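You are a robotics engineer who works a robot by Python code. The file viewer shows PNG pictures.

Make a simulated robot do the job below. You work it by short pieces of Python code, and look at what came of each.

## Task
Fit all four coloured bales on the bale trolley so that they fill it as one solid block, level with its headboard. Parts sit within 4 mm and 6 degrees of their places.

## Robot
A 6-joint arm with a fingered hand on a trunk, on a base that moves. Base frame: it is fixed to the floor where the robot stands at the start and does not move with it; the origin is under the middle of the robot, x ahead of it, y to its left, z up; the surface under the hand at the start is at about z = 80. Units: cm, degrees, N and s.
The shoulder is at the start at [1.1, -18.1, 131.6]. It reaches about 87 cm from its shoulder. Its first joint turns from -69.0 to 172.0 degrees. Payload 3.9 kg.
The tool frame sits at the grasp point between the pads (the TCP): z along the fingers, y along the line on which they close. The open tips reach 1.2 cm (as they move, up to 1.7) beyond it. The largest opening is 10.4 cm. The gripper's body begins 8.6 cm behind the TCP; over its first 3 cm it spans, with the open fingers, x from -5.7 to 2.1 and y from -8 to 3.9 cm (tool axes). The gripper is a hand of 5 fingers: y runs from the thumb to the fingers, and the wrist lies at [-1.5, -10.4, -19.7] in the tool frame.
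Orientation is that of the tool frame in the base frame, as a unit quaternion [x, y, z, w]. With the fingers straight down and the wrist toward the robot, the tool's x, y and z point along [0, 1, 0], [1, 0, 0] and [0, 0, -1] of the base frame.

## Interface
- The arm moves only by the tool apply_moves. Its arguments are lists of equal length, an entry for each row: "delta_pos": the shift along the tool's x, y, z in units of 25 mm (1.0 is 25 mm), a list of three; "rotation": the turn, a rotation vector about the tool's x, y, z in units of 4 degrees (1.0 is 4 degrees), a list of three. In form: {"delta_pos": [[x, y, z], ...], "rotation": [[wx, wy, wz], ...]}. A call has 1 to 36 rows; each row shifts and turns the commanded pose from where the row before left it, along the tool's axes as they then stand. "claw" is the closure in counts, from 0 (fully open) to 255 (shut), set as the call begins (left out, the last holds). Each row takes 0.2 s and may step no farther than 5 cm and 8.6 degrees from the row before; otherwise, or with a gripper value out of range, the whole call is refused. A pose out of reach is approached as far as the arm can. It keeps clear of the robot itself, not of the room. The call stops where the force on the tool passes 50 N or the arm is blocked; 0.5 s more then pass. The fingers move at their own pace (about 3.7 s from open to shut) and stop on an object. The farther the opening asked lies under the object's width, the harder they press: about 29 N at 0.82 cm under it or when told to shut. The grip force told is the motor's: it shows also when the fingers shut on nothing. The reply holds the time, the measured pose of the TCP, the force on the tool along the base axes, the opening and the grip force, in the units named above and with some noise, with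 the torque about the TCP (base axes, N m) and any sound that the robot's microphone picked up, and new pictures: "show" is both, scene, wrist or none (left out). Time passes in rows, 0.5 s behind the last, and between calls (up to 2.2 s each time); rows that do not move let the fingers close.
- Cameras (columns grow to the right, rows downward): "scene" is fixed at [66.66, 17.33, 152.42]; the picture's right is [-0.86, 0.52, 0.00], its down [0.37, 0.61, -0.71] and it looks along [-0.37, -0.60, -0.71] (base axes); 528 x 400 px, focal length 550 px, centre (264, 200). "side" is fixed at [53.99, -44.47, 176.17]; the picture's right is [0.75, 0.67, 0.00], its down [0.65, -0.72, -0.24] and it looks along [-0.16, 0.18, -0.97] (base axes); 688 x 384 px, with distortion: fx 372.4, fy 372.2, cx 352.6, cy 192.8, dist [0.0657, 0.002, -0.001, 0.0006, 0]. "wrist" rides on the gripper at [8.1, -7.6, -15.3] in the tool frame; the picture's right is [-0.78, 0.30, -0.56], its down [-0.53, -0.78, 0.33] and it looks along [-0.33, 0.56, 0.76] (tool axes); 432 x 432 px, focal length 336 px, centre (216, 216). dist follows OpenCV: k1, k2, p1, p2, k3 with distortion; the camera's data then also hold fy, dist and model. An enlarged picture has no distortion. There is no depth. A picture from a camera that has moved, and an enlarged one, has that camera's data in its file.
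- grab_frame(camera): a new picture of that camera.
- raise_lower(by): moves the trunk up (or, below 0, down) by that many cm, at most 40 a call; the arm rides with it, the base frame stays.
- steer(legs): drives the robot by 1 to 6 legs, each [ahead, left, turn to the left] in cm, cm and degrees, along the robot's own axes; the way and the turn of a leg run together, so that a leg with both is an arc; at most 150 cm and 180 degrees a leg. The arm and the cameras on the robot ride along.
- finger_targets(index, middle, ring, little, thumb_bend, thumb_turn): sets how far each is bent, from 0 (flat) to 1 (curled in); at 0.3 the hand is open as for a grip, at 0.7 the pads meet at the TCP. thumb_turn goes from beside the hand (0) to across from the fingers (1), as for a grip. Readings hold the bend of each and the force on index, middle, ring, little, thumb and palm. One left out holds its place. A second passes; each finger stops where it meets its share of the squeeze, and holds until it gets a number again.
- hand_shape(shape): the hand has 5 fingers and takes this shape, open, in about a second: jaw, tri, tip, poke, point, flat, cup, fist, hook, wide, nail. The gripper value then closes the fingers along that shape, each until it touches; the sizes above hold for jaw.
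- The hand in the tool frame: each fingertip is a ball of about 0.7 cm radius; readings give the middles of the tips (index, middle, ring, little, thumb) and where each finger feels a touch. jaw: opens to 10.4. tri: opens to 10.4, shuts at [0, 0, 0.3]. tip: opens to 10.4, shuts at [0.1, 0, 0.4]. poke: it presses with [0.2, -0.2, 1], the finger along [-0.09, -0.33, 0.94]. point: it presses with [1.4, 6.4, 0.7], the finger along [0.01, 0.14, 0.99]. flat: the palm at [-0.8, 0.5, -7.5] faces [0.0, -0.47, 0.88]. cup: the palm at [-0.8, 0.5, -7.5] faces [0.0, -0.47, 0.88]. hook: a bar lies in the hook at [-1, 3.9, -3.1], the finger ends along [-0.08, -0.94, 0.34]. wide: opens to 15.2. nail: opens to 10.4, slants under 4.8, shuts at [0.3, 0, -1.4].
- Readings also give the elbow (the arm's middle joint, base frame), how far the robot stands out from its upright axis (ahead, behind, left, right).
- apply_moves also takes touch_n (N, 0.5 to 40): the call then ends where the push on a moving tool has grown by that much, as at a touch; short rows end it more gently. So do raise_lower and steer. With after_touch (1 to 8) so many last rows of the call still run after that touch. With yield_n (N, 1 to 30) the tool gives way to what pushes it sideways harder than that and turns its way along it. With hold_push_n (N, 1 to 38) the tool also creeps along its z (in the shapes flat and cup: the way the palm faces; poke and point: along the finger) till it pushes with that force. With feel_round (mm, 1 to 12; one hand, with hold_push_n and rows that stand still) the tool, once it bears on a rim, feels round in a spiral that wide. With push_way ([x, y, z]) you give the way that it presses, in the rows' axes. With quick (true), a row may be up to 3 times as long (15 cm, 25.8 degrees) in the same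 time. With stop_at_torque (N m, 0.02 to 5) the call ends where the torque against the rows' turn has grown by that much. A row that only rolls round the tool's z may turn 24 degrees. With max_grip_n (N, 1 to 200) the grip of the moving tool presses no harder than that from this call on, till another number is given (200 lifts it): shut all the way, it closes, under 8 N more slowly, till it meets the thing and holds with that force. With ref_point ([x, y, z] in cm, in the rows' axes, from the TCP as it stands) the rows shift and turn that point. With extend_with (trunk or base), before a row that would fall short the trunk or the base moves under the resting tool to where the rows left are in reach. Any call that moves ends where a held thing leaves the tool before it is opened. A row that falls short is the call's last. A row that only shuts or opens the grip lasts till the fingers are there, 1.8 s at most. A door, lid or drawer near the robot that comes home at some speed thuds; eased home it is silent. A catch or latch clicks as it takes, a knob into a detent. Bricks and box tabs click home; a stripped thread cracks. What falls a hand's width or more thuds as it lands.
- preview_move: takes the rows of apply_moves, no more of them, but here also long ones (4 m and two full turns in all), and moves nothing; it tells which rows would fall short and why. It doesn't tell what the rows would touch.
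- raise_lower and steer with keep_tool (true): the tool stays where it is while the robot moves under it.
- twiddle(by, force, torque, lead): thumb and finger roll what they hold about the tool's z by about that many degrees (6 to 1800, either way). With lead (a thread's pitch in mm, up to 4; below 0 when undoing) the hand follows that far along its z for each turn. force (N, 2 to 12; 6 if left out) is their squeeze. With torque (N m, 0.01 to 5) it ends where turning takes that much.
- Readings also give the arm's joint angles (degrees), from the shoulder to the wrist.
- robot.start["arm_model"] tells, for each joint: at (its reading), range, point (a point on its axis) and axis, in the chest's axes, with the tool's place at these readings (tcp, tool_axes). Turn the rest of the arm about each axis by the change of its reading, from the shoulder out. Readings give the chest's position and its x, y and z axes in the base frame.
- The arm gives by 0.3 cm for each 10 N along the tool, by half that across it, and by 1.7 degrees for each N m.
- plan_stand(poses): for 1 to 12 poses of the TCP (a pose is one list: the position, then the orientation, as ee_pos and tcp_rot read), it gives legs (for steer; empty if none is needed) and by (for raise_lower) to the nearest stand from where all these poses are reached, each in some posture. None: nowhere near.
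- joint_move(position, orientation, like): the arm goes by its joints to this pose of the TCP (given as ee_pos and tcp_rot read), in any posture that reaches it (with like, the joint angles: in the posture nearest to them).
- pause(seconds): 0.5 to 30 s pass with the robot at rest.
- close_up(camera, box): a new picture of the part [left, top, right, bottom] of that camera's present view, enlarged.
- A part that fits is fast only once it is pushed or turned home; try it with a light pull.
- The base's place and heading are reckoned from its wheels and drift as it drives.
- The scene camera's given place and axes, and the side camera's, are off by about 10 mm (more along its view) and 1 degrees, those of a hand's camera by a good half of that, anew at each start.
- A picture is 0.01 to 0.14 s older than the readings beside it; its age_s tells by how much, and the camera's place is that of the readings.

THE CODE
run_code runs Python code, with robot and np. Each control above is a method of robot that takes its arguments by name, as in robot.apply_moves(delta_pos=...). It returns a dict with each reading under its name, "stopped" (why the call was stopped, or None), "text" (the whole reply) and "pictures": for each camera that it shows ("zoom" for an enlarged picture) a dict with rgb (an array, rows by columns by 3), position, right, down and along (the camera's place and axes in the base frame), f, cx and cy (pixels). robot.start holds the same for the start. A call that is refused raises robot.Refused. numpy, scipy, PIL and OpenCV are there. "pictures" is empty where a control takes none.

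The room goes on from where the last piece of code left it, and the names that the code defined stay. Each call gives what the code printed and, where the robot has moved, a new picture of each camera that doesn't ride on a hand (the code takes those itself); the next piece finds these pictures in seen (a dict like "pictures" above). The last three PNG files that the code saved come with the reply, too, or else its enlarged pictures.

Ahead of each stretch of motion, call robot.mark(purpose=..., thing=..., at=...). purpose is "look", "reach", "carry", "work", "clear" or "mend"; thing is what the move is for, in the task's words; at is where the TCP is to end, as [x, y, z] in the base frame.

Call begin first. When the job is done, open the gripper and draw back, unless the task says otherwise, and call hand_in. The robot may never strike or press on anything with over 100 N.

Request:
begin()

```text
The code runs in /workdir/runs/start0.
t: 0.0
ee_pos: [42.15, -28.02, 108.55]
tcp_rot: [0.707, 0.707, 0.0, -0.001]
force: [-0.7, 0.5, 0.9]
torque: [0.01, -0.02, -0.02]
finger_gap: 10.36
grip_force: 0.0
shape: jaw
bend: [0.3, 0.3, 0.3, 0.3, 0.3, 0.97]
finger forces: [0.0, 0.1, 0.0, 0.1, 0.0, 0.0]
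fingertips: [[0.67, 5.83, 0.32], [-1.14, 5.9, 0.39], [-2.81, 5.94, -0.12], [-4.29, 5.68, -1.81], [0.04, -5.9, 0.26]]
joint angles: [17.9, 55.9, 0.0, 121.0, -128.7, 89.4, -154.8]
elbow: [9.68, -45.61, 114.61]
trunk travel left (down, up): [-41.8, 3.9]
robot x, y, heading: [-0.07, -0.02, -0.3]
stands out: [49.6, 28.4, 28.4, 53.9]
chest position: [-2.84, -0.5, 131.47]
chest axes: [[1.0, 0.0, -0.0053], [0.0, 1.0, 0.0035], [0.0053, -0.0035, 1.0]]
at 0 s; pictures: scene, side
```

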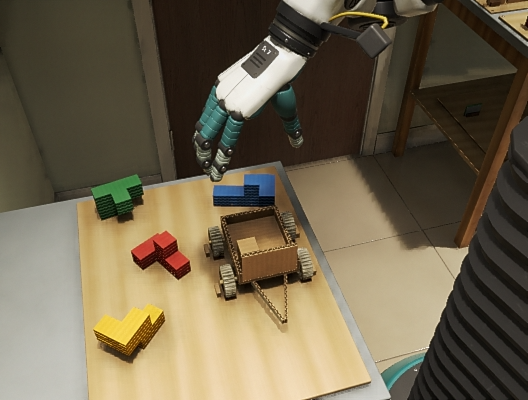

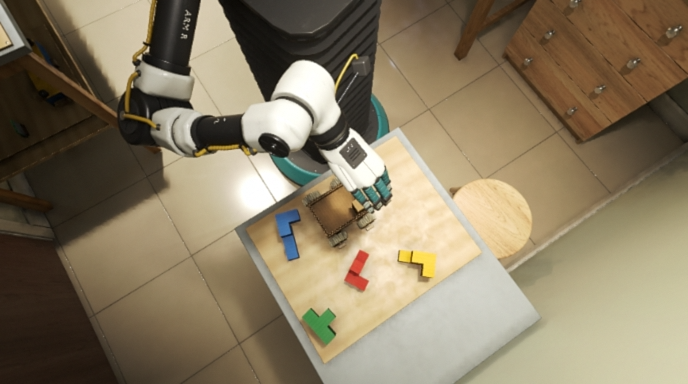

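```python
from PIL import Image
import json
print(robot.start.keys())
print(robot.start['arm_model'])
for k,v in robot.start['pictures'].items():
    print(k,{a:b for a,b in v.items() if a!='rgb'})
Z={}
def zoom(cam,box,name):
    r=robot.close_up(camera=cam,box=box)
    p=r['pictures']['zoom']
    Z[name]=p
    Image.fromarray(p['rgb']).save(name+'.png')
    print(name,p['rgb'].shape,{a:b for a,b in p.items() if a!='rgb'})
    return p
zoom('scene',[190,160,330,330],'sc_trolley')
zoom('side',[290,165,390,265],'sd_trolley')
r=robot.grab_frame(camera='wrist')
p=r['pictures']['wrist'];Z['w0']=p
Image.fromarray(p['rgb']).save('w0.png')
print({a:b for a,b in p.items() if a!='rgb'})
```

```text
dict_keys(['stopped', 'text', 't', 'ee_pos', 'tcp_rot', 'force', 'torque', 'finger_gap', 'grip_force', 'shape', 'bend', 'finger forces', 'fingertips', 'joint angles', 'elbow', 'trunk travel left (down, up)', 'robot x, y, heading', 'stands out', 'chest position', 'chest axes', 'pictures', 'arm_model'])
{'at': [17.92, 55.89, 0.0, 121.02, -128.74, 89.38, -154.82], 'range': [[-66.0, 170.0], [-23.0, 147.0], [0.0, 0.0], [2.0, 144.0], [-164.0, 164.0], [-115.0, 115.0], [-172.0, 172.0]], 'point': [[3.95, -10.7, 0.14], [3.95, -17.67, 0.17], [5.66, -25.91, -5.1], [12.51, -45.13, -16.47], [21.46, -43.1, -12.14], [34.34, -28.69, -2.69], [37.67, -28.72, -7.07]], 'axis': [[0.0, -1.0, 0.0035], [-0.9514, -0.001, -0.308], [0.0, 0.0, 0.0], [-0.255, -0.558, 0.7897], [0.7263, 0.4286, 0.5374], [-0.3383, 0.9035, -0.2633], [0.6062, -0.0048, -0.7953]], 'slides': [False, False, False, False, False, False, False], 'tcp': [44.89, -27.31, -22.37], 'tool_axes': [[0.0001, 1.0, -0.0059], [1.0, -0.0001, 0.0055], [0.0055, -0.0059, -1.0]]}
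scene {'position': array([ 66.66,  17.33, 152.42]), 'right': array([-0.8558,  0.5173,  0.    ]), 'down': array([ 0.3665,  0.6063, -0.7058]), 'along': array([-0.3651, -0.604 , -0.7084]), 'f': 549.5, 'cx': 264.0, 'cy': 200.0, 'age_s': 0.041}
wrist {'position': array([ 34.36, -20.08, 123.85]), 'right': array([ 0.2955, -0.7768,  0.5562]), 'down': array([-0.7774, -0.5338, -0.3325]), 'along': array([ 0.5552, -0.3342, -0.7616]), 'f': 335.7, 'cx': 216.0, 'cy': 216.0, 'age_s': 0.022}
side {'position': array([ 53.99, -44.47, 176.17]), 'right': array([0.7461, 0.6658, 0.    ]), 'down': array([ 0.6463, -0.7242, -0.2406]), 'along': array([-0.1602,  0.1795, -0.9706]), 'f': 372.4, 'cx': 352.6, 'cy': 192.8, 'fy': 372.2, 'dist': array([ 0.0657,  0.002 , -0.001 ,  0.0006,  0.    ]), 'model': 'radial', 'age_s': 0.043}
sc_trolley (400, 528, 3) {'position': array([ 66.66,  17.33, 152.42]), 'right': array([-0.8558,  0.5173,  0.    ]), 'down': array([ 0.3665,  0.6063, -0.7058]), 'along': array([-0.3651, -0.604 , -0.7084]), 'f': 1292.9, 'cx': 273.4, 'cy': 94.1, 'age_s': 0.041}
sd_trolley (382, 688, 3) {'position': array([ 53.99, -44.47, 176.17]), 'right': array([0.7461, 0.6658, 0.    ]), 'down': array([ 0.6463, -0.7242, -0.2406]), 'along': array([-0.1602,  0.1795, -0.9706]), 'f': 1425.0, 'cx': 391.9, 'cy': 106.3, 'age_s': 0.043}
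{'position': array([ 34.36, -20.08, 123.85]), 'right': array([ 0.2955, -0.7768,  0.5562]), 'down': array([-0.7774, -0.5338, -0.3325]), 'along': array([ 0.5552, -0.3342, -0.7616]), 'f': 335.7, 'cx': 216.0, 'cy': 216.0, 'age_s': 0.022}
at 0 s; pictures: sc_trolley.png, sd_trolley.png, w0.png
```

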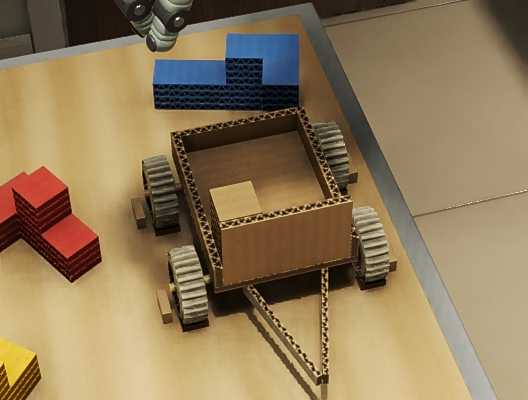

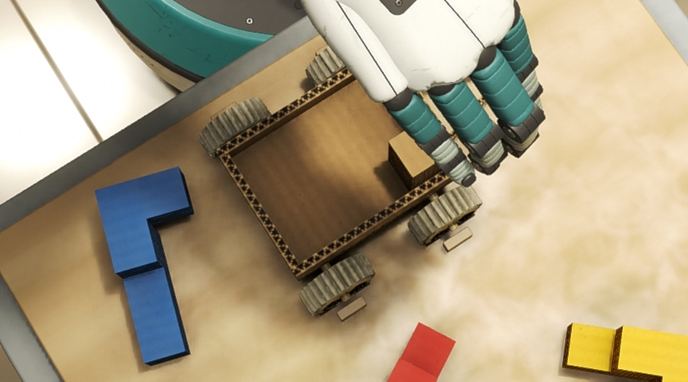

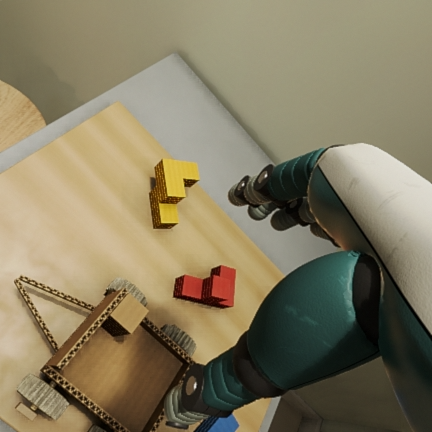

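```python
def zc(cam,cx,cy,name,s=6):
    W,H={'scene':(528,400),'side':(688,384),'wrist':(432,432)}[cam]
    w,h=W/s,H/s
    l=int(round(min(max(cx-w/2,0),W-w)));t=int(round(min(max(cy-h/2,0),H-h)))
    r=robot.close_up(camera=cam,box=[l,t,int(round(l+w)),int(round(t+h))])
    p=r['pictures']['zoom'];Z[name]=p
    return p
def montage(names,fn,cols=2):
    ims=[Z[n]['rgb'] if isinstance(n,str) else n for n in names]
    w=max(i.shape[1] for i in ims);h=max(i.shape[0] for i in ims)
    rows=(len(ims)+cols-1)//cols
    M=np.zeros((h*rows,w*cols,3),np.uint8)
    for k,i in enumerate(ims):
        M[(k//cols)*h:(k//cols)*h+i.shape[0],(k%cols)*w:(k%cols)*w+i.shape[1]]=i
    Image.fromarray(M).save(fn)
zc('scene',119,197,'sc_g');zc('scene',161,255,'sc_r');zc('scene',130,331,'sc_y');zc('scene',245,192,'sc_b')
zc('side',320,326,'sd_g');zc('side',357,271,'sd_r');zc('side',417,264,'sd_y');zc('side',288,235,'sd_b')
zc('wrist',174,193,'w_y',5);zc('wrist',205,287,'w_r',5);zc('wrist',110,350,'w_t',2.4)
montage(['sc_g','sc_r','sc_y','sc_b'],'a.png')
montage(['sd_g','sd_r','sd_y','sd_b'],'b.png')
montage(['w_y','w_r','w_t'],'c.png')
```

```text
at 0 s; pictures: a.png, b.png, c.png
```

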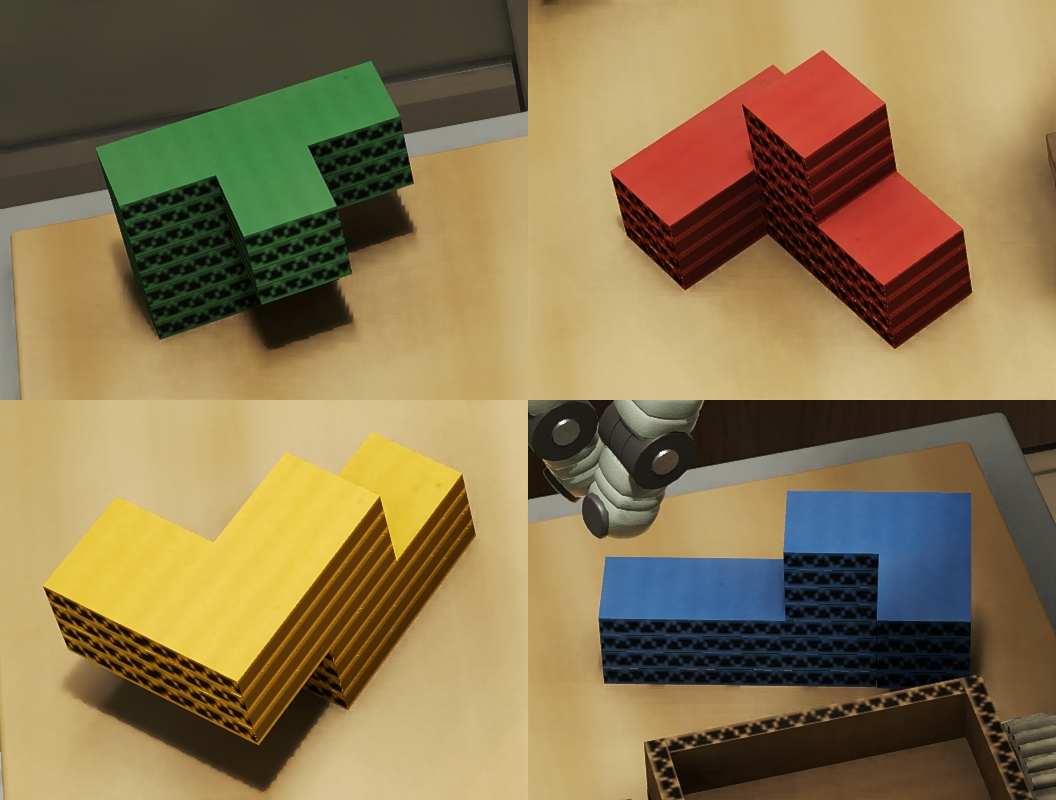

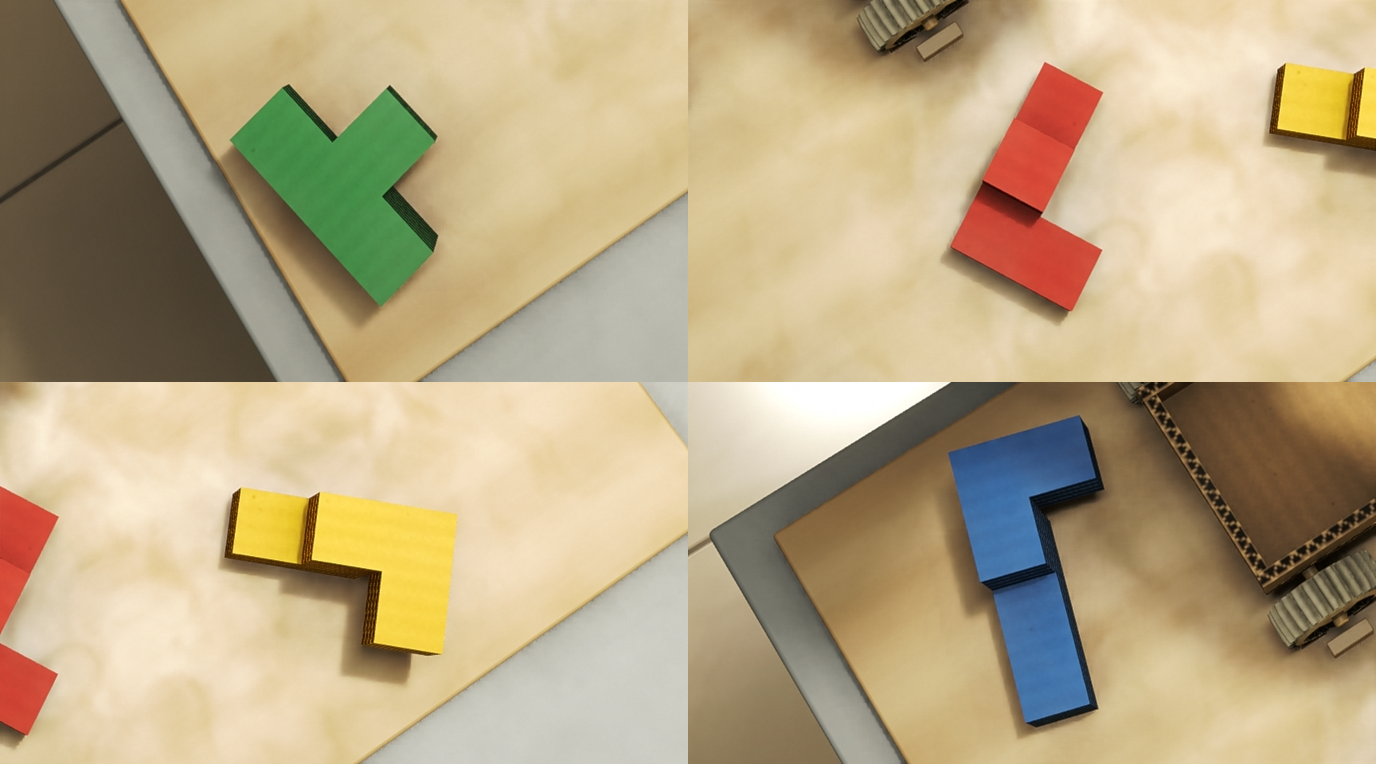

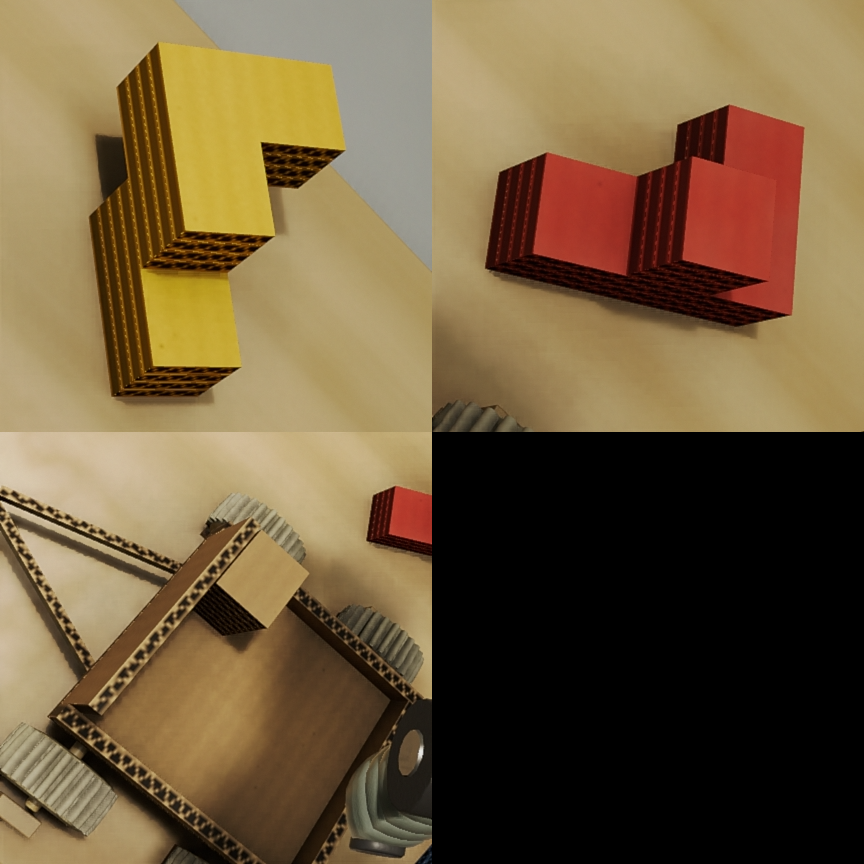

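```python
zc('scene',250,232,'sc_t1');zc('scene',265,262,'sc_t2')
zc('side',338,210,'sd_t1')
zc('wrist',120,315,'w_t1',5);zc('wrist',62,372,'w_t2',5);zc('wrist',170,360,'w_t3',5);zc('wrist',120,390,'w_t4',5)
montage(['sc_t1','sc_t2'],'a.png');montage(['sd_t1'],'b.png',1);montage(['w_t1','w_t2','w_t3','w_t4'],'c.png')
```

```text
at 0 s; pictures: a.png, b.png, c.png
```

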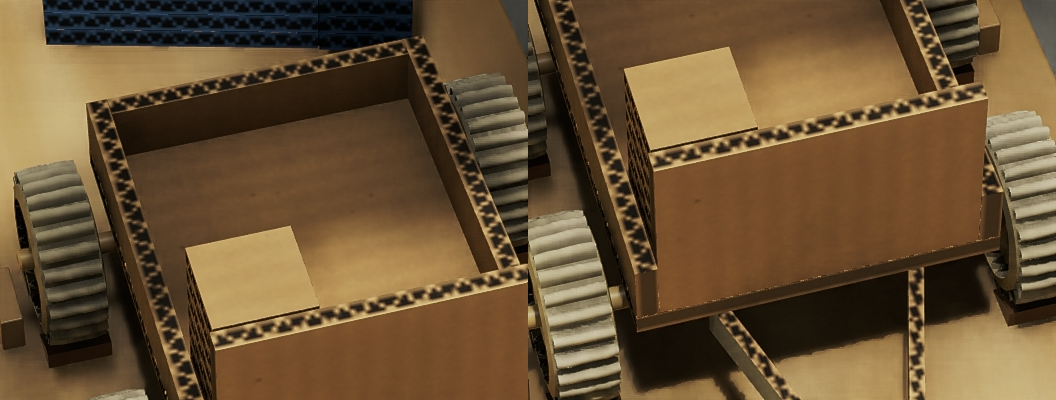

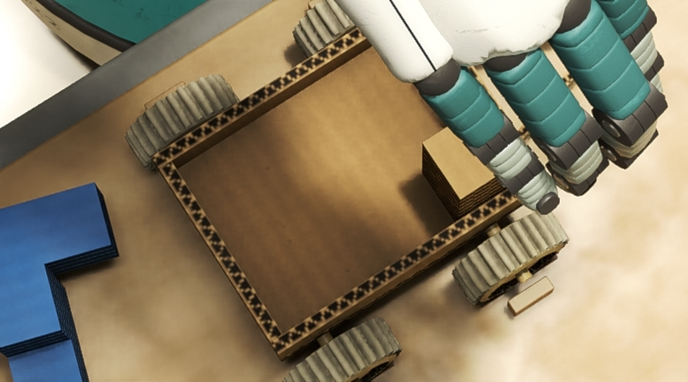

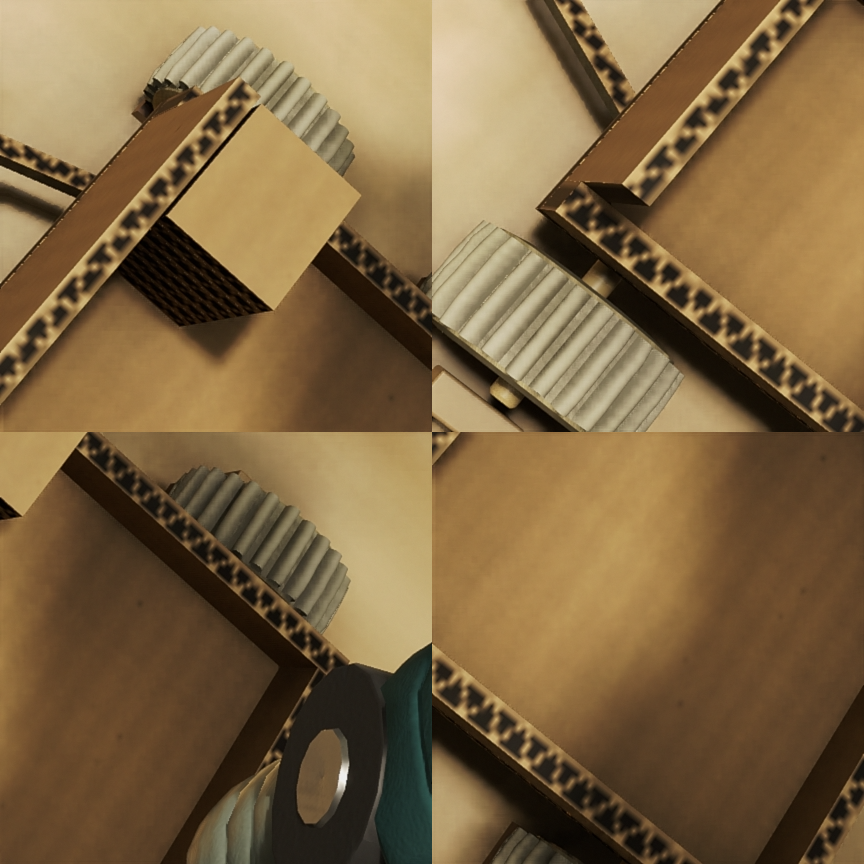

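```python
import itertools, cv2
from scipy.spatial.transform import Rotation as Rot
from scipy.optimize import least_squares
CELLS={'g':[(0,0,1),(1,0,1),(2,0,1),(1,1,1),(2,0,0),(1,0,0)],
'r':[(0,0,0),(1,0,0),(2,0,0),(2,1,0),(1,0,1)],
'y':[(0,0,0),(1,0,0),(1,0,1),(2,0,1),(2,-1,1)],
'b':[(0,0,0),(1,0,0),(2,0,0),(2,0,1),(3,0,1),(3,-1,1)]}
free={(x,y,z) for x in range(3) for y in range(4) for z in range(2)}-{(2,3,0),(2,3,1)}
G=[np.round(m).astype(int) for m in Rot.create_group('O').as_matrix()]
PL={}
for k,c in CELLS.items():
    PL[k]=[]
    for m in G:
        a=np.array(c)@m.T
        for t in itertools.product(range(-5,8),range(-5,8),range(-4,5)):
            s=frozenset(map(tuple,(a+t).tolist()))
            if s<=free: PL[k].append((s,m,t))
sols=[]
def rec(ks,used,acc):
    if not ks: sols.append(acc);return
    for p in PL[ks[0]]:
        if not(p[0]&used): rec(ks[1:],used|p[0],acc+[(ks[0],p)])
rec(list('bgyr'),frozenset(),[])
for s in sols:
    print('sol')
    for k,(c,m,t) in s: print(k,sorted(c),'up' if m[2,2]==1 else 'flip',np.degrees(np.arctan2(m[1,0],m[0,0])),t)
```

```text
sol
b [(0, 0, 0), (0, 1, 0), (0, 2, 0), (0, 2, 1), (0, 3, 1), (1, 3, 1)] up 90.0 (0, 0, 0)
g [(1, 1, 1), (2, 0, 1), (2, 1, 0), (2, 1, 1), (2, 2, 0), (2, 2, 1)] up 90.0 (2, 0, 0)
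y [(0, 0, 1), (0, 1, 1), (1, 0, 0), (1, 0, 1), (2, 0, 0)] up 180.0 (2, 0, 0)
r [(0, 3, 0), (1, 1, 0), (1, 2, 0), (1, 2, 1), (1, 3, 0)] up 90.0 (1, 1, 0)
at 0 s; pictures: none, as the robot has not moved
```

```python
OBS=[] # (obj, key, pic, (u,v))
def add(obj,pic,off,l):
    for uv,k in l: OBS.append((obj,k,pic,(uv[0]-off[0],uv[1]-off[1])))
add('g','sc_g',(0,0),[((97,148),(3,0,2)),((372,61),(0,0,2)),((399,115),(0,1,2)),((309,146),(1,1,2)),((338,207),(1,2,2)),((245,237),(2,2,2)),((217,175),(2,1,2)),((121,207),(3,1,2)),((160,339),(3,1,0)),((413,183),(0,1,1)),((351,274),(1,2,1)),((262,304),(2,2,1))])
add('g','sd_g',(0,0),[((231,140),(0,0,2)),((285,86),(0,1,2)),((333,142),(1,1,2)),((387,88),(1,2,2)),((434,143),(2,2,2)),((384,196),(2,1,2)),((433,252),(3,1,2)),((380,306),(3,0,2))])
add('r','sd_r',(688,0),[((1045,62),(0,0,1)),((1103,92),(0,1,1)),((951,247),(3,0,1)),((1072,310),(3,2,1)),((1102,250),(2,2,1)),((983,180),(2,0,2)),((1042,212),(2,1,2)),((1016,118),(1,0,2))])
add('r','sc_r',(528,0),[((962,229),(0,0,1)),((884,286),(0,1,1)),((972,292),(0,0,0)),((895,349),(0,1,0)),((886,103),(1,0,2)),((805,159),(1,1,2)),((742,104),(2,1,2)),((823,50),(2,0,2)),((773,65),(3,0,1)),((611,172),(3,2,1)),((670,227),(2,2,1)),((685,290),(2,2,0)),((626,235),(3,2,0))])
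add('r','w_r',(432,0),[((547,153),(0,1,1)),((533,254),(0,0,1)),((486,268),(0,0,0)),((499,172),(0,1,0)),((692,156),(1,1,2)),((682,260),(1,0,2)),((768,281),(2,0,2)),((792,315),(3,0,1)),((804,127),(3,2,1)),((729,105),(2,2,1)),((677,125),(2,2,0))])
add('y','sd_y',(0,382),[((241,488),(0,1,1)),((233,553),(0,0,1)),((320,493),(1,1,2)),((312,561),(1,0,2)),((457,514),(3,1,2)),((442,654),(3,-1,2)),((373,642),(2,-1,2)),((381,571),(2,0,2))])
add('y','sc_y',(0,400),[((463,474),(0,1,1)),((373,432),(0,0,1)),((476,535),(0,1,0)),((380,497),(1,1,2)),((286,453),(1,0,2)),((215,541),(2,0,2)),((119,497),(2,-1,2)),((44,586),(3,-1,2)),((237,682),(3,1,2)),((258,745),(3,1,1)),((69,650),(3,-1,1)),((347,709),(2,1,0))])
add('y','w_y',(0,0),[((153,366),(0,1,1)),((241,367),(0,0,1)),((112,396),(0,1,0)),((185,231),(1,1,2)),((274,236),(1,0,2)),((261,142),(2,0,2)),((345,151),(2,-1,2)),((331,65),(3,-1,2)),((159,43),(3,1,2)),((117,89),(3,1,1)),((90,216),(2,1,0))])
add('b','sd_b',(688,382),[((1026,722),(0,1,1)),((1090,704),(0,0,1)),((980,582),(2,1,2)),((1046,564),(2,0,2)),((1030,497),(3,0,2)),((1096,479),(3,-1,2)),((1080,416),(4,-1,2)),((948,452),(4,1,2))])
add('b','sc_b',(528,400),[((605,557),(0,1,1)),((599,619),(0,0,1)),((604,683),(0,0,0)),((787,491),(2,1,2)),((783,552),(2,0,2)),((878,554),(3,0,2)),((877,620),(3,-1,2)),((971,620),(4,-1,2)),((971,493),(4,1,2))])
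# trolley keys: (xk,yk,zk)
add('t','sc_t1',(0,0),[((86,103),('xo+','yo-','w')),((125,156),('xi+','yi-','f')),((408,98),('xi-','yi-','f')),((409,52),('xi-','yi-','w')),((424,37),('xo-','yo-','w')),((111,114),('xi+','yi-','w')),
 ((185,247),('px+','py-','p')),((290,226),('px-','py-','p')),((318,305),('px-','py+','p')),((211,329),('px+','py+','p'))])
add('t','sc_t2',(528,0),[((657,169),('xi+','yo+','h')),((988,97),('xi-','yo+','h')),((650,153),('xi+','yi+','h')),((982,83),('xi-','yi+','h')),((637,271),('xo+','yo+','w')),((1003,191),('xo-','yo+','w')),((660,313),('xi+','yo+','f'))])
add('t','sd_t1',(0,0),[((153,157),('xo-','yo-','w')),((172,161),('xi-','yi-','w')),((277,353),('xo+','yo-','w')),((282,335),('xi+','yi-','w')),((422,143),('px-','py-','p')),((459,199),('px+','py-','p'))])
add('t','w_t1',(0,0),[((261,106),('px+','py+','p')),((361,195),('px+','py-','p')),((274,310),('px-','py-','p')),((167,216),('px-','py+','p')),((180,326),('px-','py-','f')),((241,78),('xi+','yo+','h')),((261,97),('xi+','yi+','h'))])
add('t','w_t2',(432,0),[((621,185),('xi-','yo+','h')),((645,207),('xi-','yi+','h')),((556,209),('xo-','yo+','w'))])
add('t','w_t3',(0,432),[((279,666),('xi+','yi-','f')),((316,667),('xi+','yi-','w'))])
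def camof(pic): return {'sc':'scene','sd':'side','w':'wrist'}[pic.split('_')[0]]
def vert(obj,k,c,e,cz):
    # corner with outer faces inset by e in x,y
    cs=set(CELLS[obj]);x,y,z=k
    adj=[(i,j,l) for i in(x-1,x) for j in (y-1,y) for l in (z-1,z) if (i,j,l) in cs]
    sx=np.sign(sum(1 if a[0]==x else -1 for a in adj));sy=np.sign(sum(1 if a[1]==y else -1 for a in adj))
    return np.array([x*c+sx*e,y*c+sy*e,z*cz])
def tvert(k,P):
    W,L,t=P['W'],P['L'],P['t']
    X={'xi+':W/2,'xi-':-W/2,'xo+':W/2+t,'xo-':-W/2-t,'px+':P['px1'],'px-':P['px0']}[k[0]]
    Y={'yi+':L/2,'yi-':-L/2,'yo+':L/2+t,'yo-':-L/2-t,'py+':P['py1'],'py-':P['py0']}[k[1]]
    Zz={'f':P['hf'],'w':P['hw'],'h':P['hh'],'p':P['hp']}[k[2]]
    return np.array([X,Y,Zz])
def Rz(a): return Rot.from_euler('z',a,degrees=True).as_matrix()
def camRT(p,cam,P):
    R=np.array([p['right'],p['down'],p['along']]).T
    U,_,Vt=np.linalg.svd(R);R=U@Vt
    d=np.array([P[cam+str(i)] for i in range(6)])
    return R@Rot.from_rotvec(np.radians(d[3:])).as_matrix(), np.array(p['position'])+R@d[:3]
def proj(X,pic,P):
    p=Z[pic];R,T=camRT(p,camof(pic),P)
    q=(np.asarray(X)-T)@R
    return np.stack([p['f']*q[...,0]/q[...,2]+p['cx'],p['f']*q[...,1]/q[...,2]+p['cy']],-1)
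def back(uv,pic,z,P):
    p=Z[pic];R,T=camRT(p,camof(pic),P)
    d=R@np.array([(uv[0]-p['cx'])/p['f'],(uv[1]-p['cy'])/p['f'],1])
    return T+d*(z-T[2])/d[2]
def world(obj,k,P):
    v=tvert(k,P) if obj=='t' else vert(obj,k,P['c'],P['e'],P['cz'])
    return Rz(P[obj+'a'])@v+np.array([P[obj+'x'],P[obj+'y'],P['z0']])
P0=dict(c=3,e=0.05,cz=3,z0=80,W=9.3,L=12.3,t=.6,px0=1.5,px1=4.5,py0=3,py1=6,hf=4,hw=6,hh=10,hp=10,
 gx=50,gy=-58,ga=0,rx=50,ry=-38,ra=-70,yx=58,yy=-31,ya=35,bx=39,by=-49,ba=148,tx=37,ty=-33,ta=-10)
for cam in('scene','side','wrist'):
    for i in range(6):P0[cam+str(i)]=0.
keys=list(P0)
def res(x):
    P=dict(zip(keys,x));r=[]
    for o,k,pic,uv in OBS: r+=list((proj(world(o,k,P),pic,P)-uv)/1.0)
    for cam,s in(('scene',1),('side',1),('wrist',.55)):
        r+=[P[cam+str(i)]/(s*[.6,.6,1.2,.6,.6,.6][i]) for i in range(6)]
    return np.array(r)
s=least_squares(res,[P0[k] for k in keys],loss='soft_l1')
P=dict(zip(keys,s.x));sd=np.sqrt(np.diag(np.linalg.inv(s.jac.T@s.jac)))
for k,d in zip(keys,sd):print(k,round(P[k],3),'+-',round(d,3))
r=res(s.x);print(np.sqrt(np.mean(r**2)))
for i,o in enumerate(OBS):
    if np.hypot(*r[2*i:2*i+2])>2.2:print(o,r[2*i:2*i+2].round(1))
```

```text
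c 2.776 +- 0.041
e 0.05 +- 0.005
cz 2.757 +- 0.042
z0 81.875 +- 0.823
W 8.439 +- 0.125
L 11.235 +- 0.169
t 0.55 +- 0.014
px0 1.479 +- 0.025
px1 4.148 +- 0.063
py0 2.807 +- 0.045
py1 5.477 +- 0.084
hf 4.193 +- 0.079
hw 5.975 +- 0.1
hh 9.8 +- 0.157
hp 9.742 +- 0.155
gx 49.482 +- 0.438
gy -56.544 +- 0.648
ga -3.384 +- 0.358
rx 48.956 +- 0.393
ry -36.221 +- 0.425
ra -75.277 +- 0.328
yx 57.771 +- 0.452
yy -31.984 +- 0.401
ya 32.736 +- 0.328
bx 39.331 +- 0.389
by -47.532 +- 0.54
ba 148.783 +- 0.349
tx 38.57 +- 0.359
ty -32.354 +- 0.391
ta -14.537 +- 0.32
scene0 -0.453 +- 0.444
scene1 -0.396 +- 0.446
scene2 -0.293 +- 0.819
scene3 0.261 +- 0.073
scene4 -0.314 +- 0.228
scene5 -0.649 +- 0.226
side0 -0.313 +- 0.42
side1 -0.138 +- 0.48
side2 0.05 +- 0.86
side3 0.485 +- 0.277
side4 0.163 +- 0.213
side5 -0.459 +- 0.312
wrist0 -0.161 +- 0.338
wrist1 -0.059 +- 0.311
wrist2 0.166 +- 0.468
wrist3 -0.295 +- 0.201
wrist4 -0.489 +- 0.139
wrist5 0.095 +- 0.242
0.9618022872676126
('g', (0, 1, 2), 'sd_g', (285, 86)) [-2.4  1. ]
('g', (2, 2, 2), 'sd_g', (434, 143)) [ 1.4 -2. ]
('t', ('xi+', 'yi-', 'f'), 'sc_t1', (125, 156)) [-9.6  1.8]
('t', ('xi+', 'yo+', 'h'), 'sc_t2', (129, 169)) [-2.6  1. ]
('t', ('xi-', 'yi+', 'h'), 'sc_t2', (454, 83)) [-0.1 -2.5]
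('t', ('xi+', 'yo+', 'h'), 'w_t1', (241, 78)) [-2.2 -0.7]
at 0 s; pictures: none, as the robot has not moved
```

```python
S=robot.start
def TR(r): return np.array(r['ee_pos'],float),Rot.from_quat(r['tcp_rot']).as_matrix()
p0,R0=TR(S);print(S['ee_pos'],S['tcp_rot'],S['fingertips'],S['joint angles'])
tips=np.array(S['fingertips'])@R0.T+p0
zc('scene',212,160,'sc_f0');zc('scene',292,130,'sc_th0');zc('side',372,190,'sd_f0');zc('wrist',255,195,'w_f0',5);zc('wrist',190,400,'w_th0',5)
def draw_pts(pic,X,rad=None,col=(255,0,0),im=None):
    im=Z[pic]['rgb'].copy() if im is None else im
    R,T=camRT(Z[pic],camof(pic),P)
    for x in X:
        u=proj(x,pic,P);d=((x-T)@R)[2]
        c=(int(round(u[0]*16)),int(round(u[1]*16)))
        cv2.circle(im,c,24,col,-1,cv2.LINE_AA,4)
        if rad: cv2.circle(im,c,int(16*rad*Z[pic]['f']/d),col,1,cv2.LINE_AA,4)
    return im
montage([draw_pts(n,tips,.7) for n in['sc_f0','sc_th0','sd_f0']],'a.png')
montage([draw_pts(n,tips,.7) for n in['w_f0','w_th0']],'b.png')
```

```text
[42.15, -28.02, 108.55] [0.707, 0.707, 0.0, -0.001] [[0.67, 5.83, 0.32], [-1.14, 5.9, 0.39], [-2.81, 5.94, -0.12], [-4.29, 5.68, -1.81], [0.04, -5.9, 0.26]] [17.9, 55.9, 0.0, 121.0, -128.7, 89.4, -154.8]
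at 0 s; pictures: a.png, b.png
```

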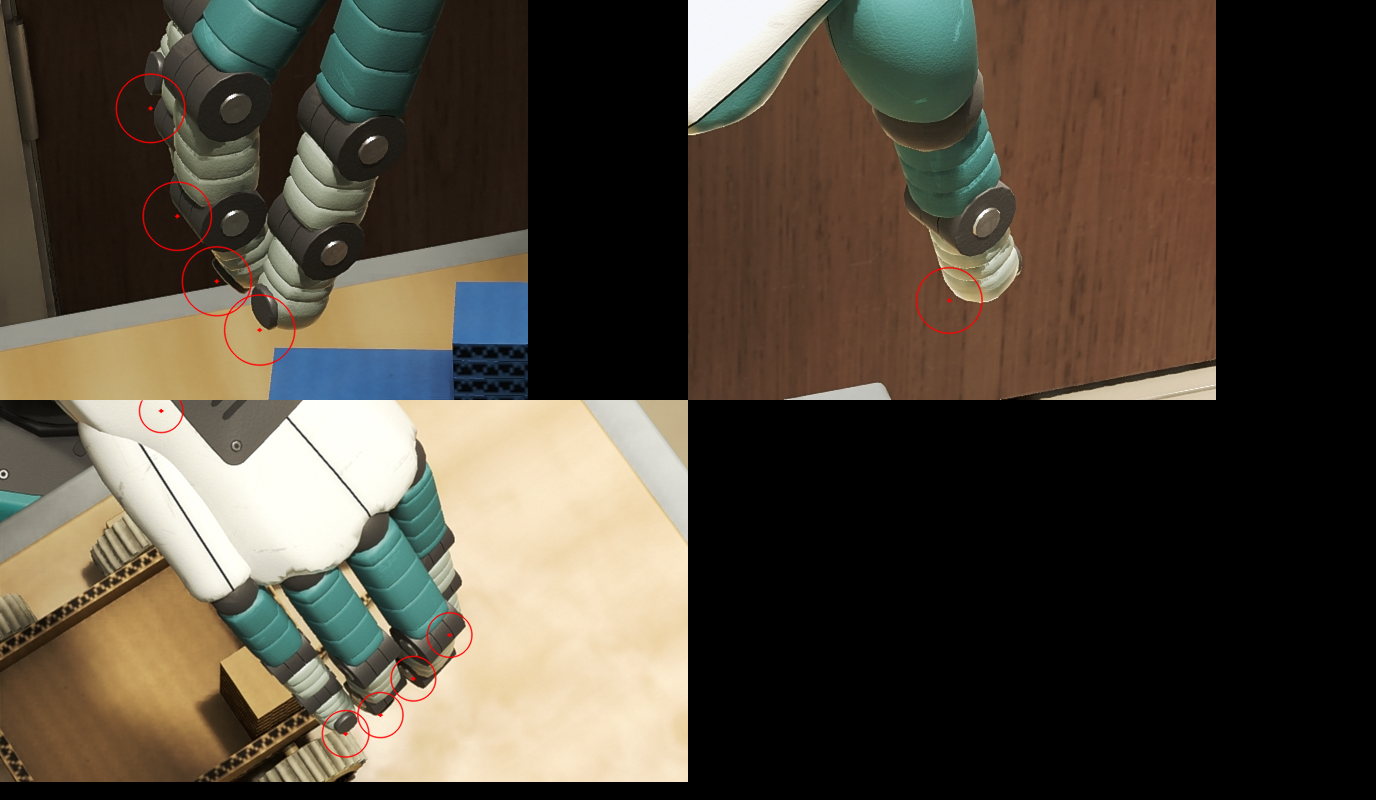

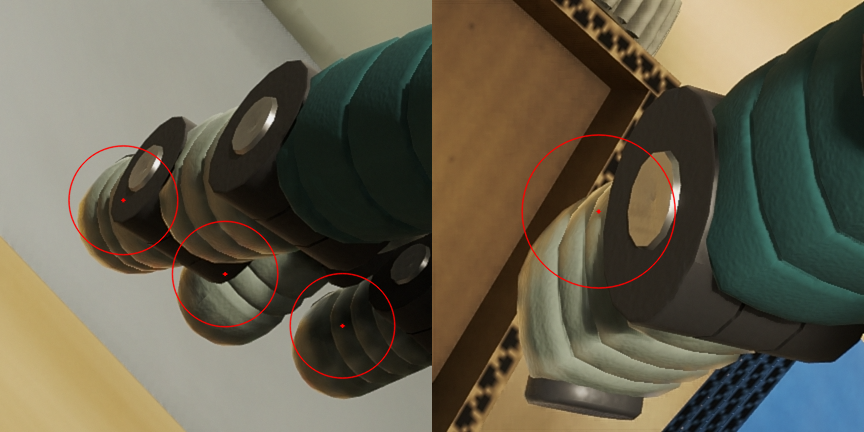

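```python
TIPOBS=[(0,'sc_f0',(288,297),6),(1,'sc_f0',(246,260),8),(4,'sc_th0',(296,270),7),(3,'sd_f0',(338,312),5),(2,'sd_f0',(372,292),6),
(0,'w_f0',(133,220),9),(1,'w_f0',(231,292),9),(2,'w_f0',(345,346),9),(4,'w_th0',(165,300),25)]
def res2(x):
    P=dict(zip(keys,x));r=list(res(x))
    for i,pic,uv,sg in TIPOBS: r+=list((proj(tips[i],pic,P)-uv)/sg)
    return np.array(r)
OBS=[o for o in OBS if o[3]!=(125,156)]
s=least_squares(res2,[P[k] for k in keys],loss='soft_l1',f_scale=2)
P=dict(zip(keys,s.x));sd=np.sqrt(np.diag(np.linalg.inv(s.jac.T@s.jac)))
print('; '.join(f'{k} {P[k]:.3f}±{d:.2f}' for k,d in zip(keys,sd)))
print(res2(s.x)[-36:].round(1))
montage([draw_pts(n,tips,.7) for n in['sc_f0','sc_th0','sd_f0']],'a.png')
montage([draw_pts(n,tips,.7) for n in['w_f0','w_th0']],'b.png')
```

```text
c 2.785±0.02; e 0.049±0.00; cz 2.766±0.03; z0 81.231±0.28; W 8.480±0.08; L 11.279±0.10; t 0.549±0.01; px0 1.483±0.02; px1 4.160±0.04; py0 2.815±0.03; py1 5.495±0.05; hf 4.174±0.06; hw 5.987±0.07; hh 9.815±0.10; hp 9.760±0.10; gx 50.166±0.15; gy -56.786±0.27; ga -3.378±0.29; rx 49.633±0.08; ry -36.392±0.11; ra -75.256±0.27; yx 58.478±0.13; yy -32.134±0.10; ya 32.765±0.27; bx 39.976±0.11; by -47.743±0.20; ba 148.808±0.29; tx 39.209±0.08; ty -32.521±0.09; ta -14.503±0.26; scene0 -1.064±0.24; scene1 0.193±0.12; scene2 -0.282±0.57; scene3 0.280±0.06; scene4 -0.325±0.19; scene5 -0.658±0.18; side0 -0.155±0.25; side1 0.396±0.30; side2 0.234±0.59; side3 0.398±0.21; side4 0.297±0.17; side5 -0.511±0.25; wrist0 -0.165±0.07; wrist1 -0.299±0.09; wrist2 0.923±0.18; wrist3 -0.267±0.16; wrist4 -0.495±0.12; wrist5 0.071±0.20
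[-1.8  0.3 -0.2  0.5 -0.5 -1.1 -0.3  0.7  0.2  0.7  0.5 -0.9 -0.5 -0.9
  1.4 -0.8 -1.5  0.2  0.4  0.7  0.2 -0.9 -0.8  0.5 -0.6  0.1 -0.3  0.4
 -0.7 -0.5  0.1 -0.   0.9 -0.1 -0.3 -0.6]
at 0 s; pictures: a.png, b.png
```

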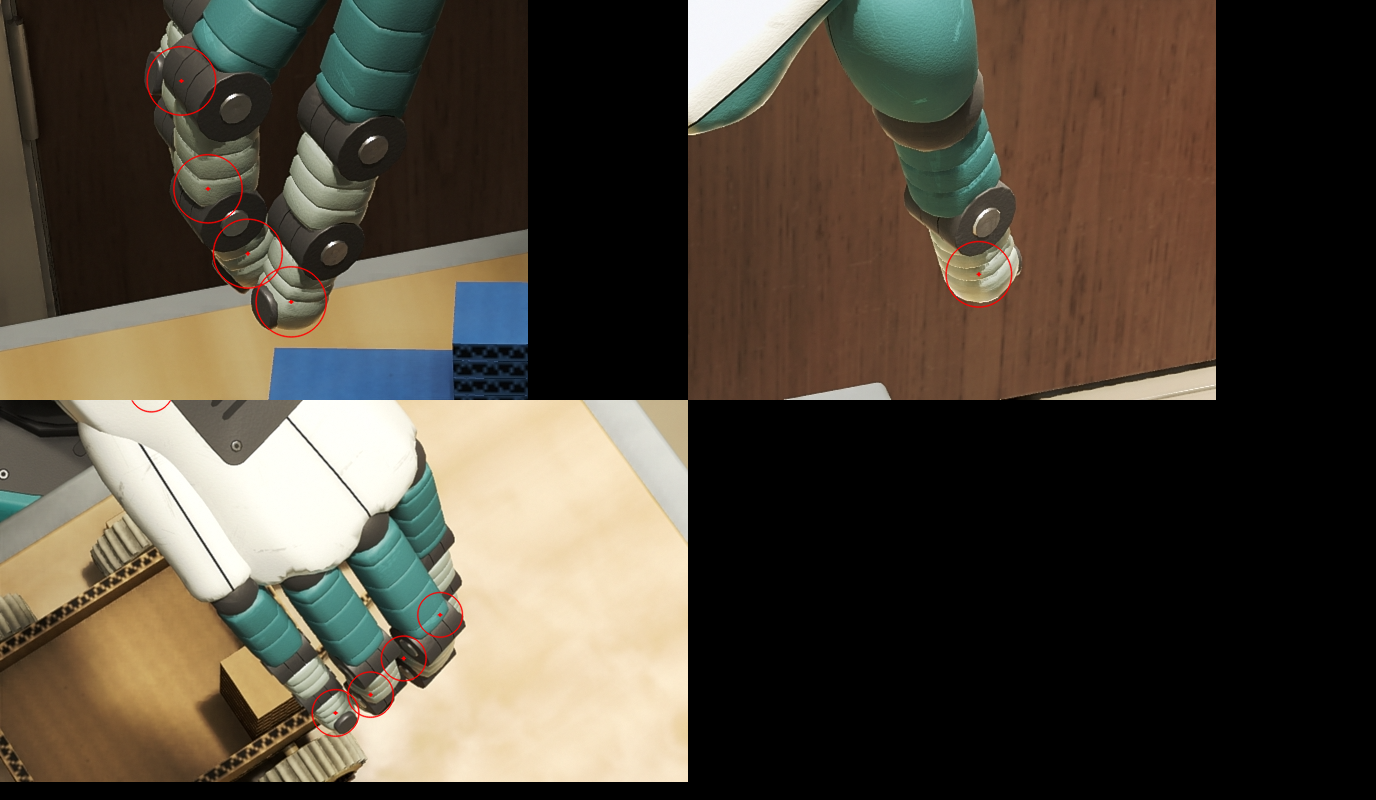

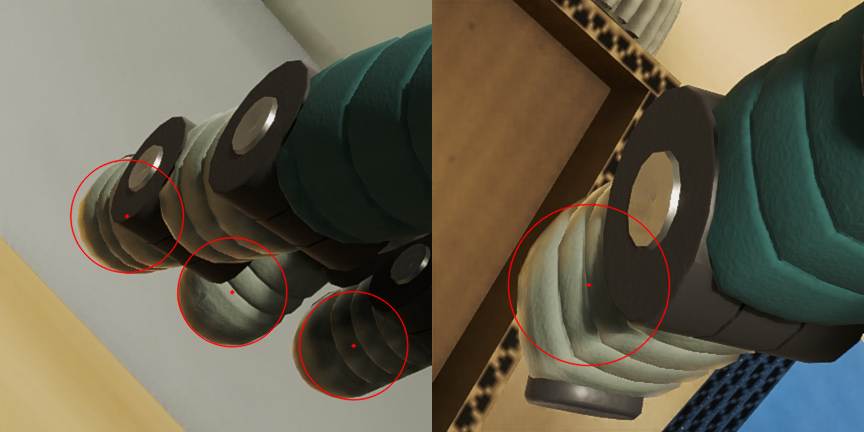

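```python
AM=S['arm_model']
q_at=np.array(AM['at']);RNG=np.array(AM['range']);PT=np.array(AM['point']);AX=np.array(AM['axis'])
TA=np.array(AM['tool_axes']).T
CH_p=np.array(S['chest position']);CH_R=np.array(S['chest axes']).T
JI=[0,1,3,4,5,6]
def rodr(a,t):
    a=a/np.linalg.norm(a);K=np.array([[0,-a[2],a[1]],[a[2],0,-a[0]],[-a[1],a[0],0]])
    return np.eye(3)+np.sin(t)*K+(1-np.cos(t))*K@K
def fk(q,dz=0,full=False):
    R=CH_R.copy();t=CH_p+[0,0,dz];pts=[];axs=[]
    for j in JI:
        pts.append(R@PT[j]+t);axs.append(R@AX[j])
        Rj=rodr(AX[j],np.radians(q[j]-q_at[j]))
        t=t+R@(PT[j]-Rj@PT[j]);R=R@Rj
    p=R@np.array(AM['tcp'])+t
    return (p,R@TA,np.array(pts),np.array(axs)) if full else (p,R@TA)
Rdown=np.array([[0,1,0],[1,0,0],[0,0,-1.]])
def Rpsi(psi): return Rz(psi)@Rdown
def ik(p,R,q0,dz=0,it=60):
    q=np.array(q0,float)
    for _ in range(it):
        pp,RR,pts,axs=fk(q,dz,True)
        e=np.r_[(p-pp)/30,Rot.from_matrix(R@RR.T).as_rotvec()]
        if np.linalg.norm(e)<1e-3:return q,True
        J=np.vstack([np.cross(axs,pp-pts).T/30,axs.T])
        dq=np.degrees(J.T@np.linalg.solve(J@J.T+1e-3*np.eye(6),e))
        m=np.abs(dq).max()
        if m>25:dq*=25/m
        q[JI]+=dq;q=np.clip(q,RNG[:,0],RNG[:,1])
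    return q,False
print(fk(q_at))
def loc(o,v,P_=None):
    P_=P_ or P
    return Rz(P_[o+'a'])@(np.array(v)*P_['c'])+[P_[o+'x'],P_[o+'y'],P_['z0']]
LOC={'r':loc('r',(1.5,.5,2)),'b':loc('b',(2.5,.5,2)),'y':loc('y',(2,.5,2)),'g':loc('g',(1.5,1,2)),'t':np.array([P['tx'],P['ty'],91.5])}
for k,p in LOC.items():
    print(k,p.round(1))
    q0,ok=ik(p,Rpsi(0),q_at)
    for sg in(1,-1):
        q=q0.copy();last=None
        for a in range(0,220,5):
            q2,ok=ik(p,Rpsi(sg*a),q)
            if not ok:break
            q=q2;last=sg*a
            if a%30==0:print('   ',sg*a,q.round(0))
        print('  limit',last,q.round(0))
```

```text
(array([ 41.931439, -27.731705, 108.766498]), array([[ 6.87300000e-05,  1.00002915e+00,  2.00000000e-04],
       [ 1.00002065e+00, -1.19250000e-04, -2.40000000e-03],
       [-2.40053000e-03,  1.99650000e-04, -1.00004980e+00]]))
r [ 52.  -40.1  86.8]
  limit None [  17.   39.    0.   69. -133.   54. -172.]
  limit None [  17.   39.    0.   69. -133.   54. -172.]
b [ 33.3 -45.3  86.8]
    0 [ -46.   92.    0.   94. -116.    8. -153.]
    30 [ -62.  114.    0.   86. -146.  -21. -125.]
  limit 40 [ -66.  118.    0.   82. -147.  -30. -129.]
    0 [ -46.   92.    0.   94. -116.    8. -153.]
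    -30 [ -31.   79.    0.  106. -149.   44. -108.]
    -60 [ -17.   63.    0.  108. -158.   75.  -96.]
  limit -75 [ -11.   55.    0.  107. -163.   89.  -90.]
y [ 62.4 -27.9  86.8]
  limit None [  35.   19.    0.   56. -156.   56. -172.]
  limit None [  35.   19.    0.   56. -156.   56. -172.]
g [ 54.5 -54.3  86.8]
  limit None [  51.   42.    0.    5. -115.   45. -172.]
  limit None [  51.   42.    0.    5. -115.   45. -172.]
t [ 39.2 -32.5  91.5]
    0 [ -10.   59.    0.  110. -136.   55. -159.]
  limit 5 [ -11.   59.    0.  108. -131.   52. -166.]
    0 [ -10.   59.    0.  110. -136.   55. -159.]
    -30 [  -5.   47.    0.  118. -160.   79. -130.]
  limit -35 [  -4.   45.    0.  119. -163.   84. -127.]
at 0 s; pictures: none, as the robot has not moved
```

```python
import time
rng=np.random.default_rng(0)
def allik(p,R,dz=0,n=14):
    out=[]
    seeds=[[10,50,0,90,a,b,c] for a,b in((-130,60),(50,-60),(130,60),(-50,-60)) for c in(-120,0,120)]
    for s_ in seeds:
        q,ok=ik(p,R,s_,dz,30)
        if ok and not any(np.abs(q-o).max()<4 for o in out):out.append(q)
    return out
t0=time.time()
for k,p in LOC.items():
    print(k,p.round(1))
    for a in range(-180,180,20):
        o=allik(p,Rpsi(a))
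        print('  ',a,[q[JI].round(0).astype(int).tolist() for q in o])
print(time.time()-t0)
```

```text
r [ 52.  -40.1  86.8]
   -180 []
   -160 []
   -140 []
   -120 [[46, 7, 36, -29, -97, 115], [44, 18, 49, 157, 104, -78]]
   -100 [[35, 7, 53, -31, -93, 95], [34, 19, 65, 159, 100, -95]]
   -80 [[28, 8, 66, -29, -85, 77]]
   -60 [[22, 11, 76, -21, -77, 59]]
   -40 [[17, 15, 82, -8, -70, 40]]
   -20 [[16, 37, 78, -153, 59, -165], [15, 21, 86, 9, -66, 20]]
   0 [[16, 39, 70, -133, 54, 164], [15, 27, 85, 28, -64, -2]]
   20 [[21, 39, 59, -118, 58, 133], [19, 31, 80, 46, -67, -27]]
   40 [[29, 37, 46, -112, 69, 105], [26, 32, 70, 57, -75, -52]]
   60 [[41, 35, 27, -116, 80, 80], [37, 30, 54, 60, -86, -77]]
   80 []
   100 []
   120 []
   140 []
   160 []
b [ 33.3 -45.3  86.8]
   -180 []
   -160 []
   -140 []
   -120 []
   -100 [[-1, 23, 101, -14, -105, 96]]
   -80 [[-9, 27, 108, -10, -94, 84]]
   -60 [[-17, 63, 108, -158, 75, -96], [-17, 35, 113, -2, -81, 75]]
   -40 [[-26, 74, 107, -152, 55, -103], [-27, 47, 115, 7, -64, 69]]
   -20 [[-35, 85, 103, -146, 32, -113], [-37, 62, 113, 13, -43, 65], [-62, 94, 108, -13, -31, 122]]
   0 [[-45, 90, 93, -112, 9, -158], [-49, 78, 108, 12, -19, 66], [-55, 85, 102, -12, -12, 97]]
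   20 [[-37, 75, 86, -62, 22, 121], [-55, 88, 101, 15, 1, 57], [-52, 105, 103, 155, 1, -66]]
   40 [[-24, 66, 77, -66, 46, 101], [-31, 79, 101, 104, -32, -50], [-63, 99, 94, 21, 20, 43]]
   60 [[-10, 60, 68, -75, 68, 85], [-14, 67, 93, 102, -60, -71]]
   80 [[3, 54, 59, -87, 87, 68], [-1, 58, 85, 95, -83, -88]]
   100 [[14, 50, 52, -102, 102, 51], [10, 50, 78, 85, -103, -104]]
   120 [[21, 47, 49, -117, 113, 33]]
   140 []
   160 []
y [ 62.4 -27.9  86.8]
   -180 []
   -160 []
   -140 []
   -120 []
   -100 []
   -80 [[55, -5, 18, -42, -73, 96], [51, 5, 40, 147, 82, -101]]
   -60 [[42, -4, 42, -38, -69, 71], [41, 7, 57, 155, 77, -123]]
   -40 [[36, -1, 54, -27, -63, 47]]
   -20 [[34, 2, 61, -12, -60, 22]]
   0 [[35, 19, 57, -156, 56, 167], [34, 6, 64, 7, -60, -3]]
   20 [[39, 21, 45, -139, 56, 137], [37, 10, 60, 25, -64, -28]]
   40 [[48, 21, 26, -129, 61, 107], [45, 13, 48, 38, -69, -53]]
   60 []
   80 []
   100 []
   120 []
   140 []
   160 []
g [ 54.5 -54.3  86.8]
   -180 []
   -160 []
   -140 []
   -120 []
   -100 []
   -80 [[43, 21, 36, -20, -67, 74]]
   -60 [[34, 24, 50, -9, -62, 53]]
   -40 [[31, 41, 49, -157, 52, -161], [30, 28, 56, 7, -56, 30]]
   -20 [[32, 42, 41, -135, 46, 165], [30, 32, 57, 26, -54, 4]]
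   0 [[39, 42, 24, -117, 48, 126], [35, 36, 49, 45, -56, -27]]
   20 []
   40 []
   60 []
   80 []
   100 []
   120 []
   140 []
   160 []
t [ 39.2 -32.5  91.5]
   -180 []
   -160 []
   -140 []
   -120 []
   -100 [[13, -2, 97, -41, -112, 85]]
   -80 [[7, -1, 105, -38, -102, 68]]
   -60 [[2, 2, 113, -30, -93, 53]]
   -40 [[-3, 8, 119, -16, -87, 39]]
   -20 [[-7, 52, 116, -152, 71, -137], [-8, 19, 123, 2, -81, 29]]
   0 [[-10, 59, 110, -136, 55, -159], [-11, 32, 124, 22, -72, 18], [-62, 118, 116, -16, -31, 132]]
   20 [[-10, 59, 102, -115, 49, 167], [-12, 44, 122, 42, -64, 2], [-59, 140, 119, 153, 27, -34], [-59, 121, 102, -67, -11, 170]]
   40 [[-6, 55, 94, -100, 58, 135], [-9, 49, 117, 62, -64, -22], [-57, 131, 117, 121, 15, -26]]
   60 [[2, 50, 86, -96, 74, 111], [-1, 48, 110, 75, -76, -45], [-62, 121, 105, 35, 18, 33]]
   80 [[11, 44, 77, -100, 91, 92], [8, 43, 102, 79, -93, -65]]
   100 [[19, 39, 70, -108, 106, 74], [17, 36, 95, 76, -110, -83]]
   120 []
   140 []
   160 []
4.908282518386841
at 0 s; pictures: none, as the robot has not moved
```

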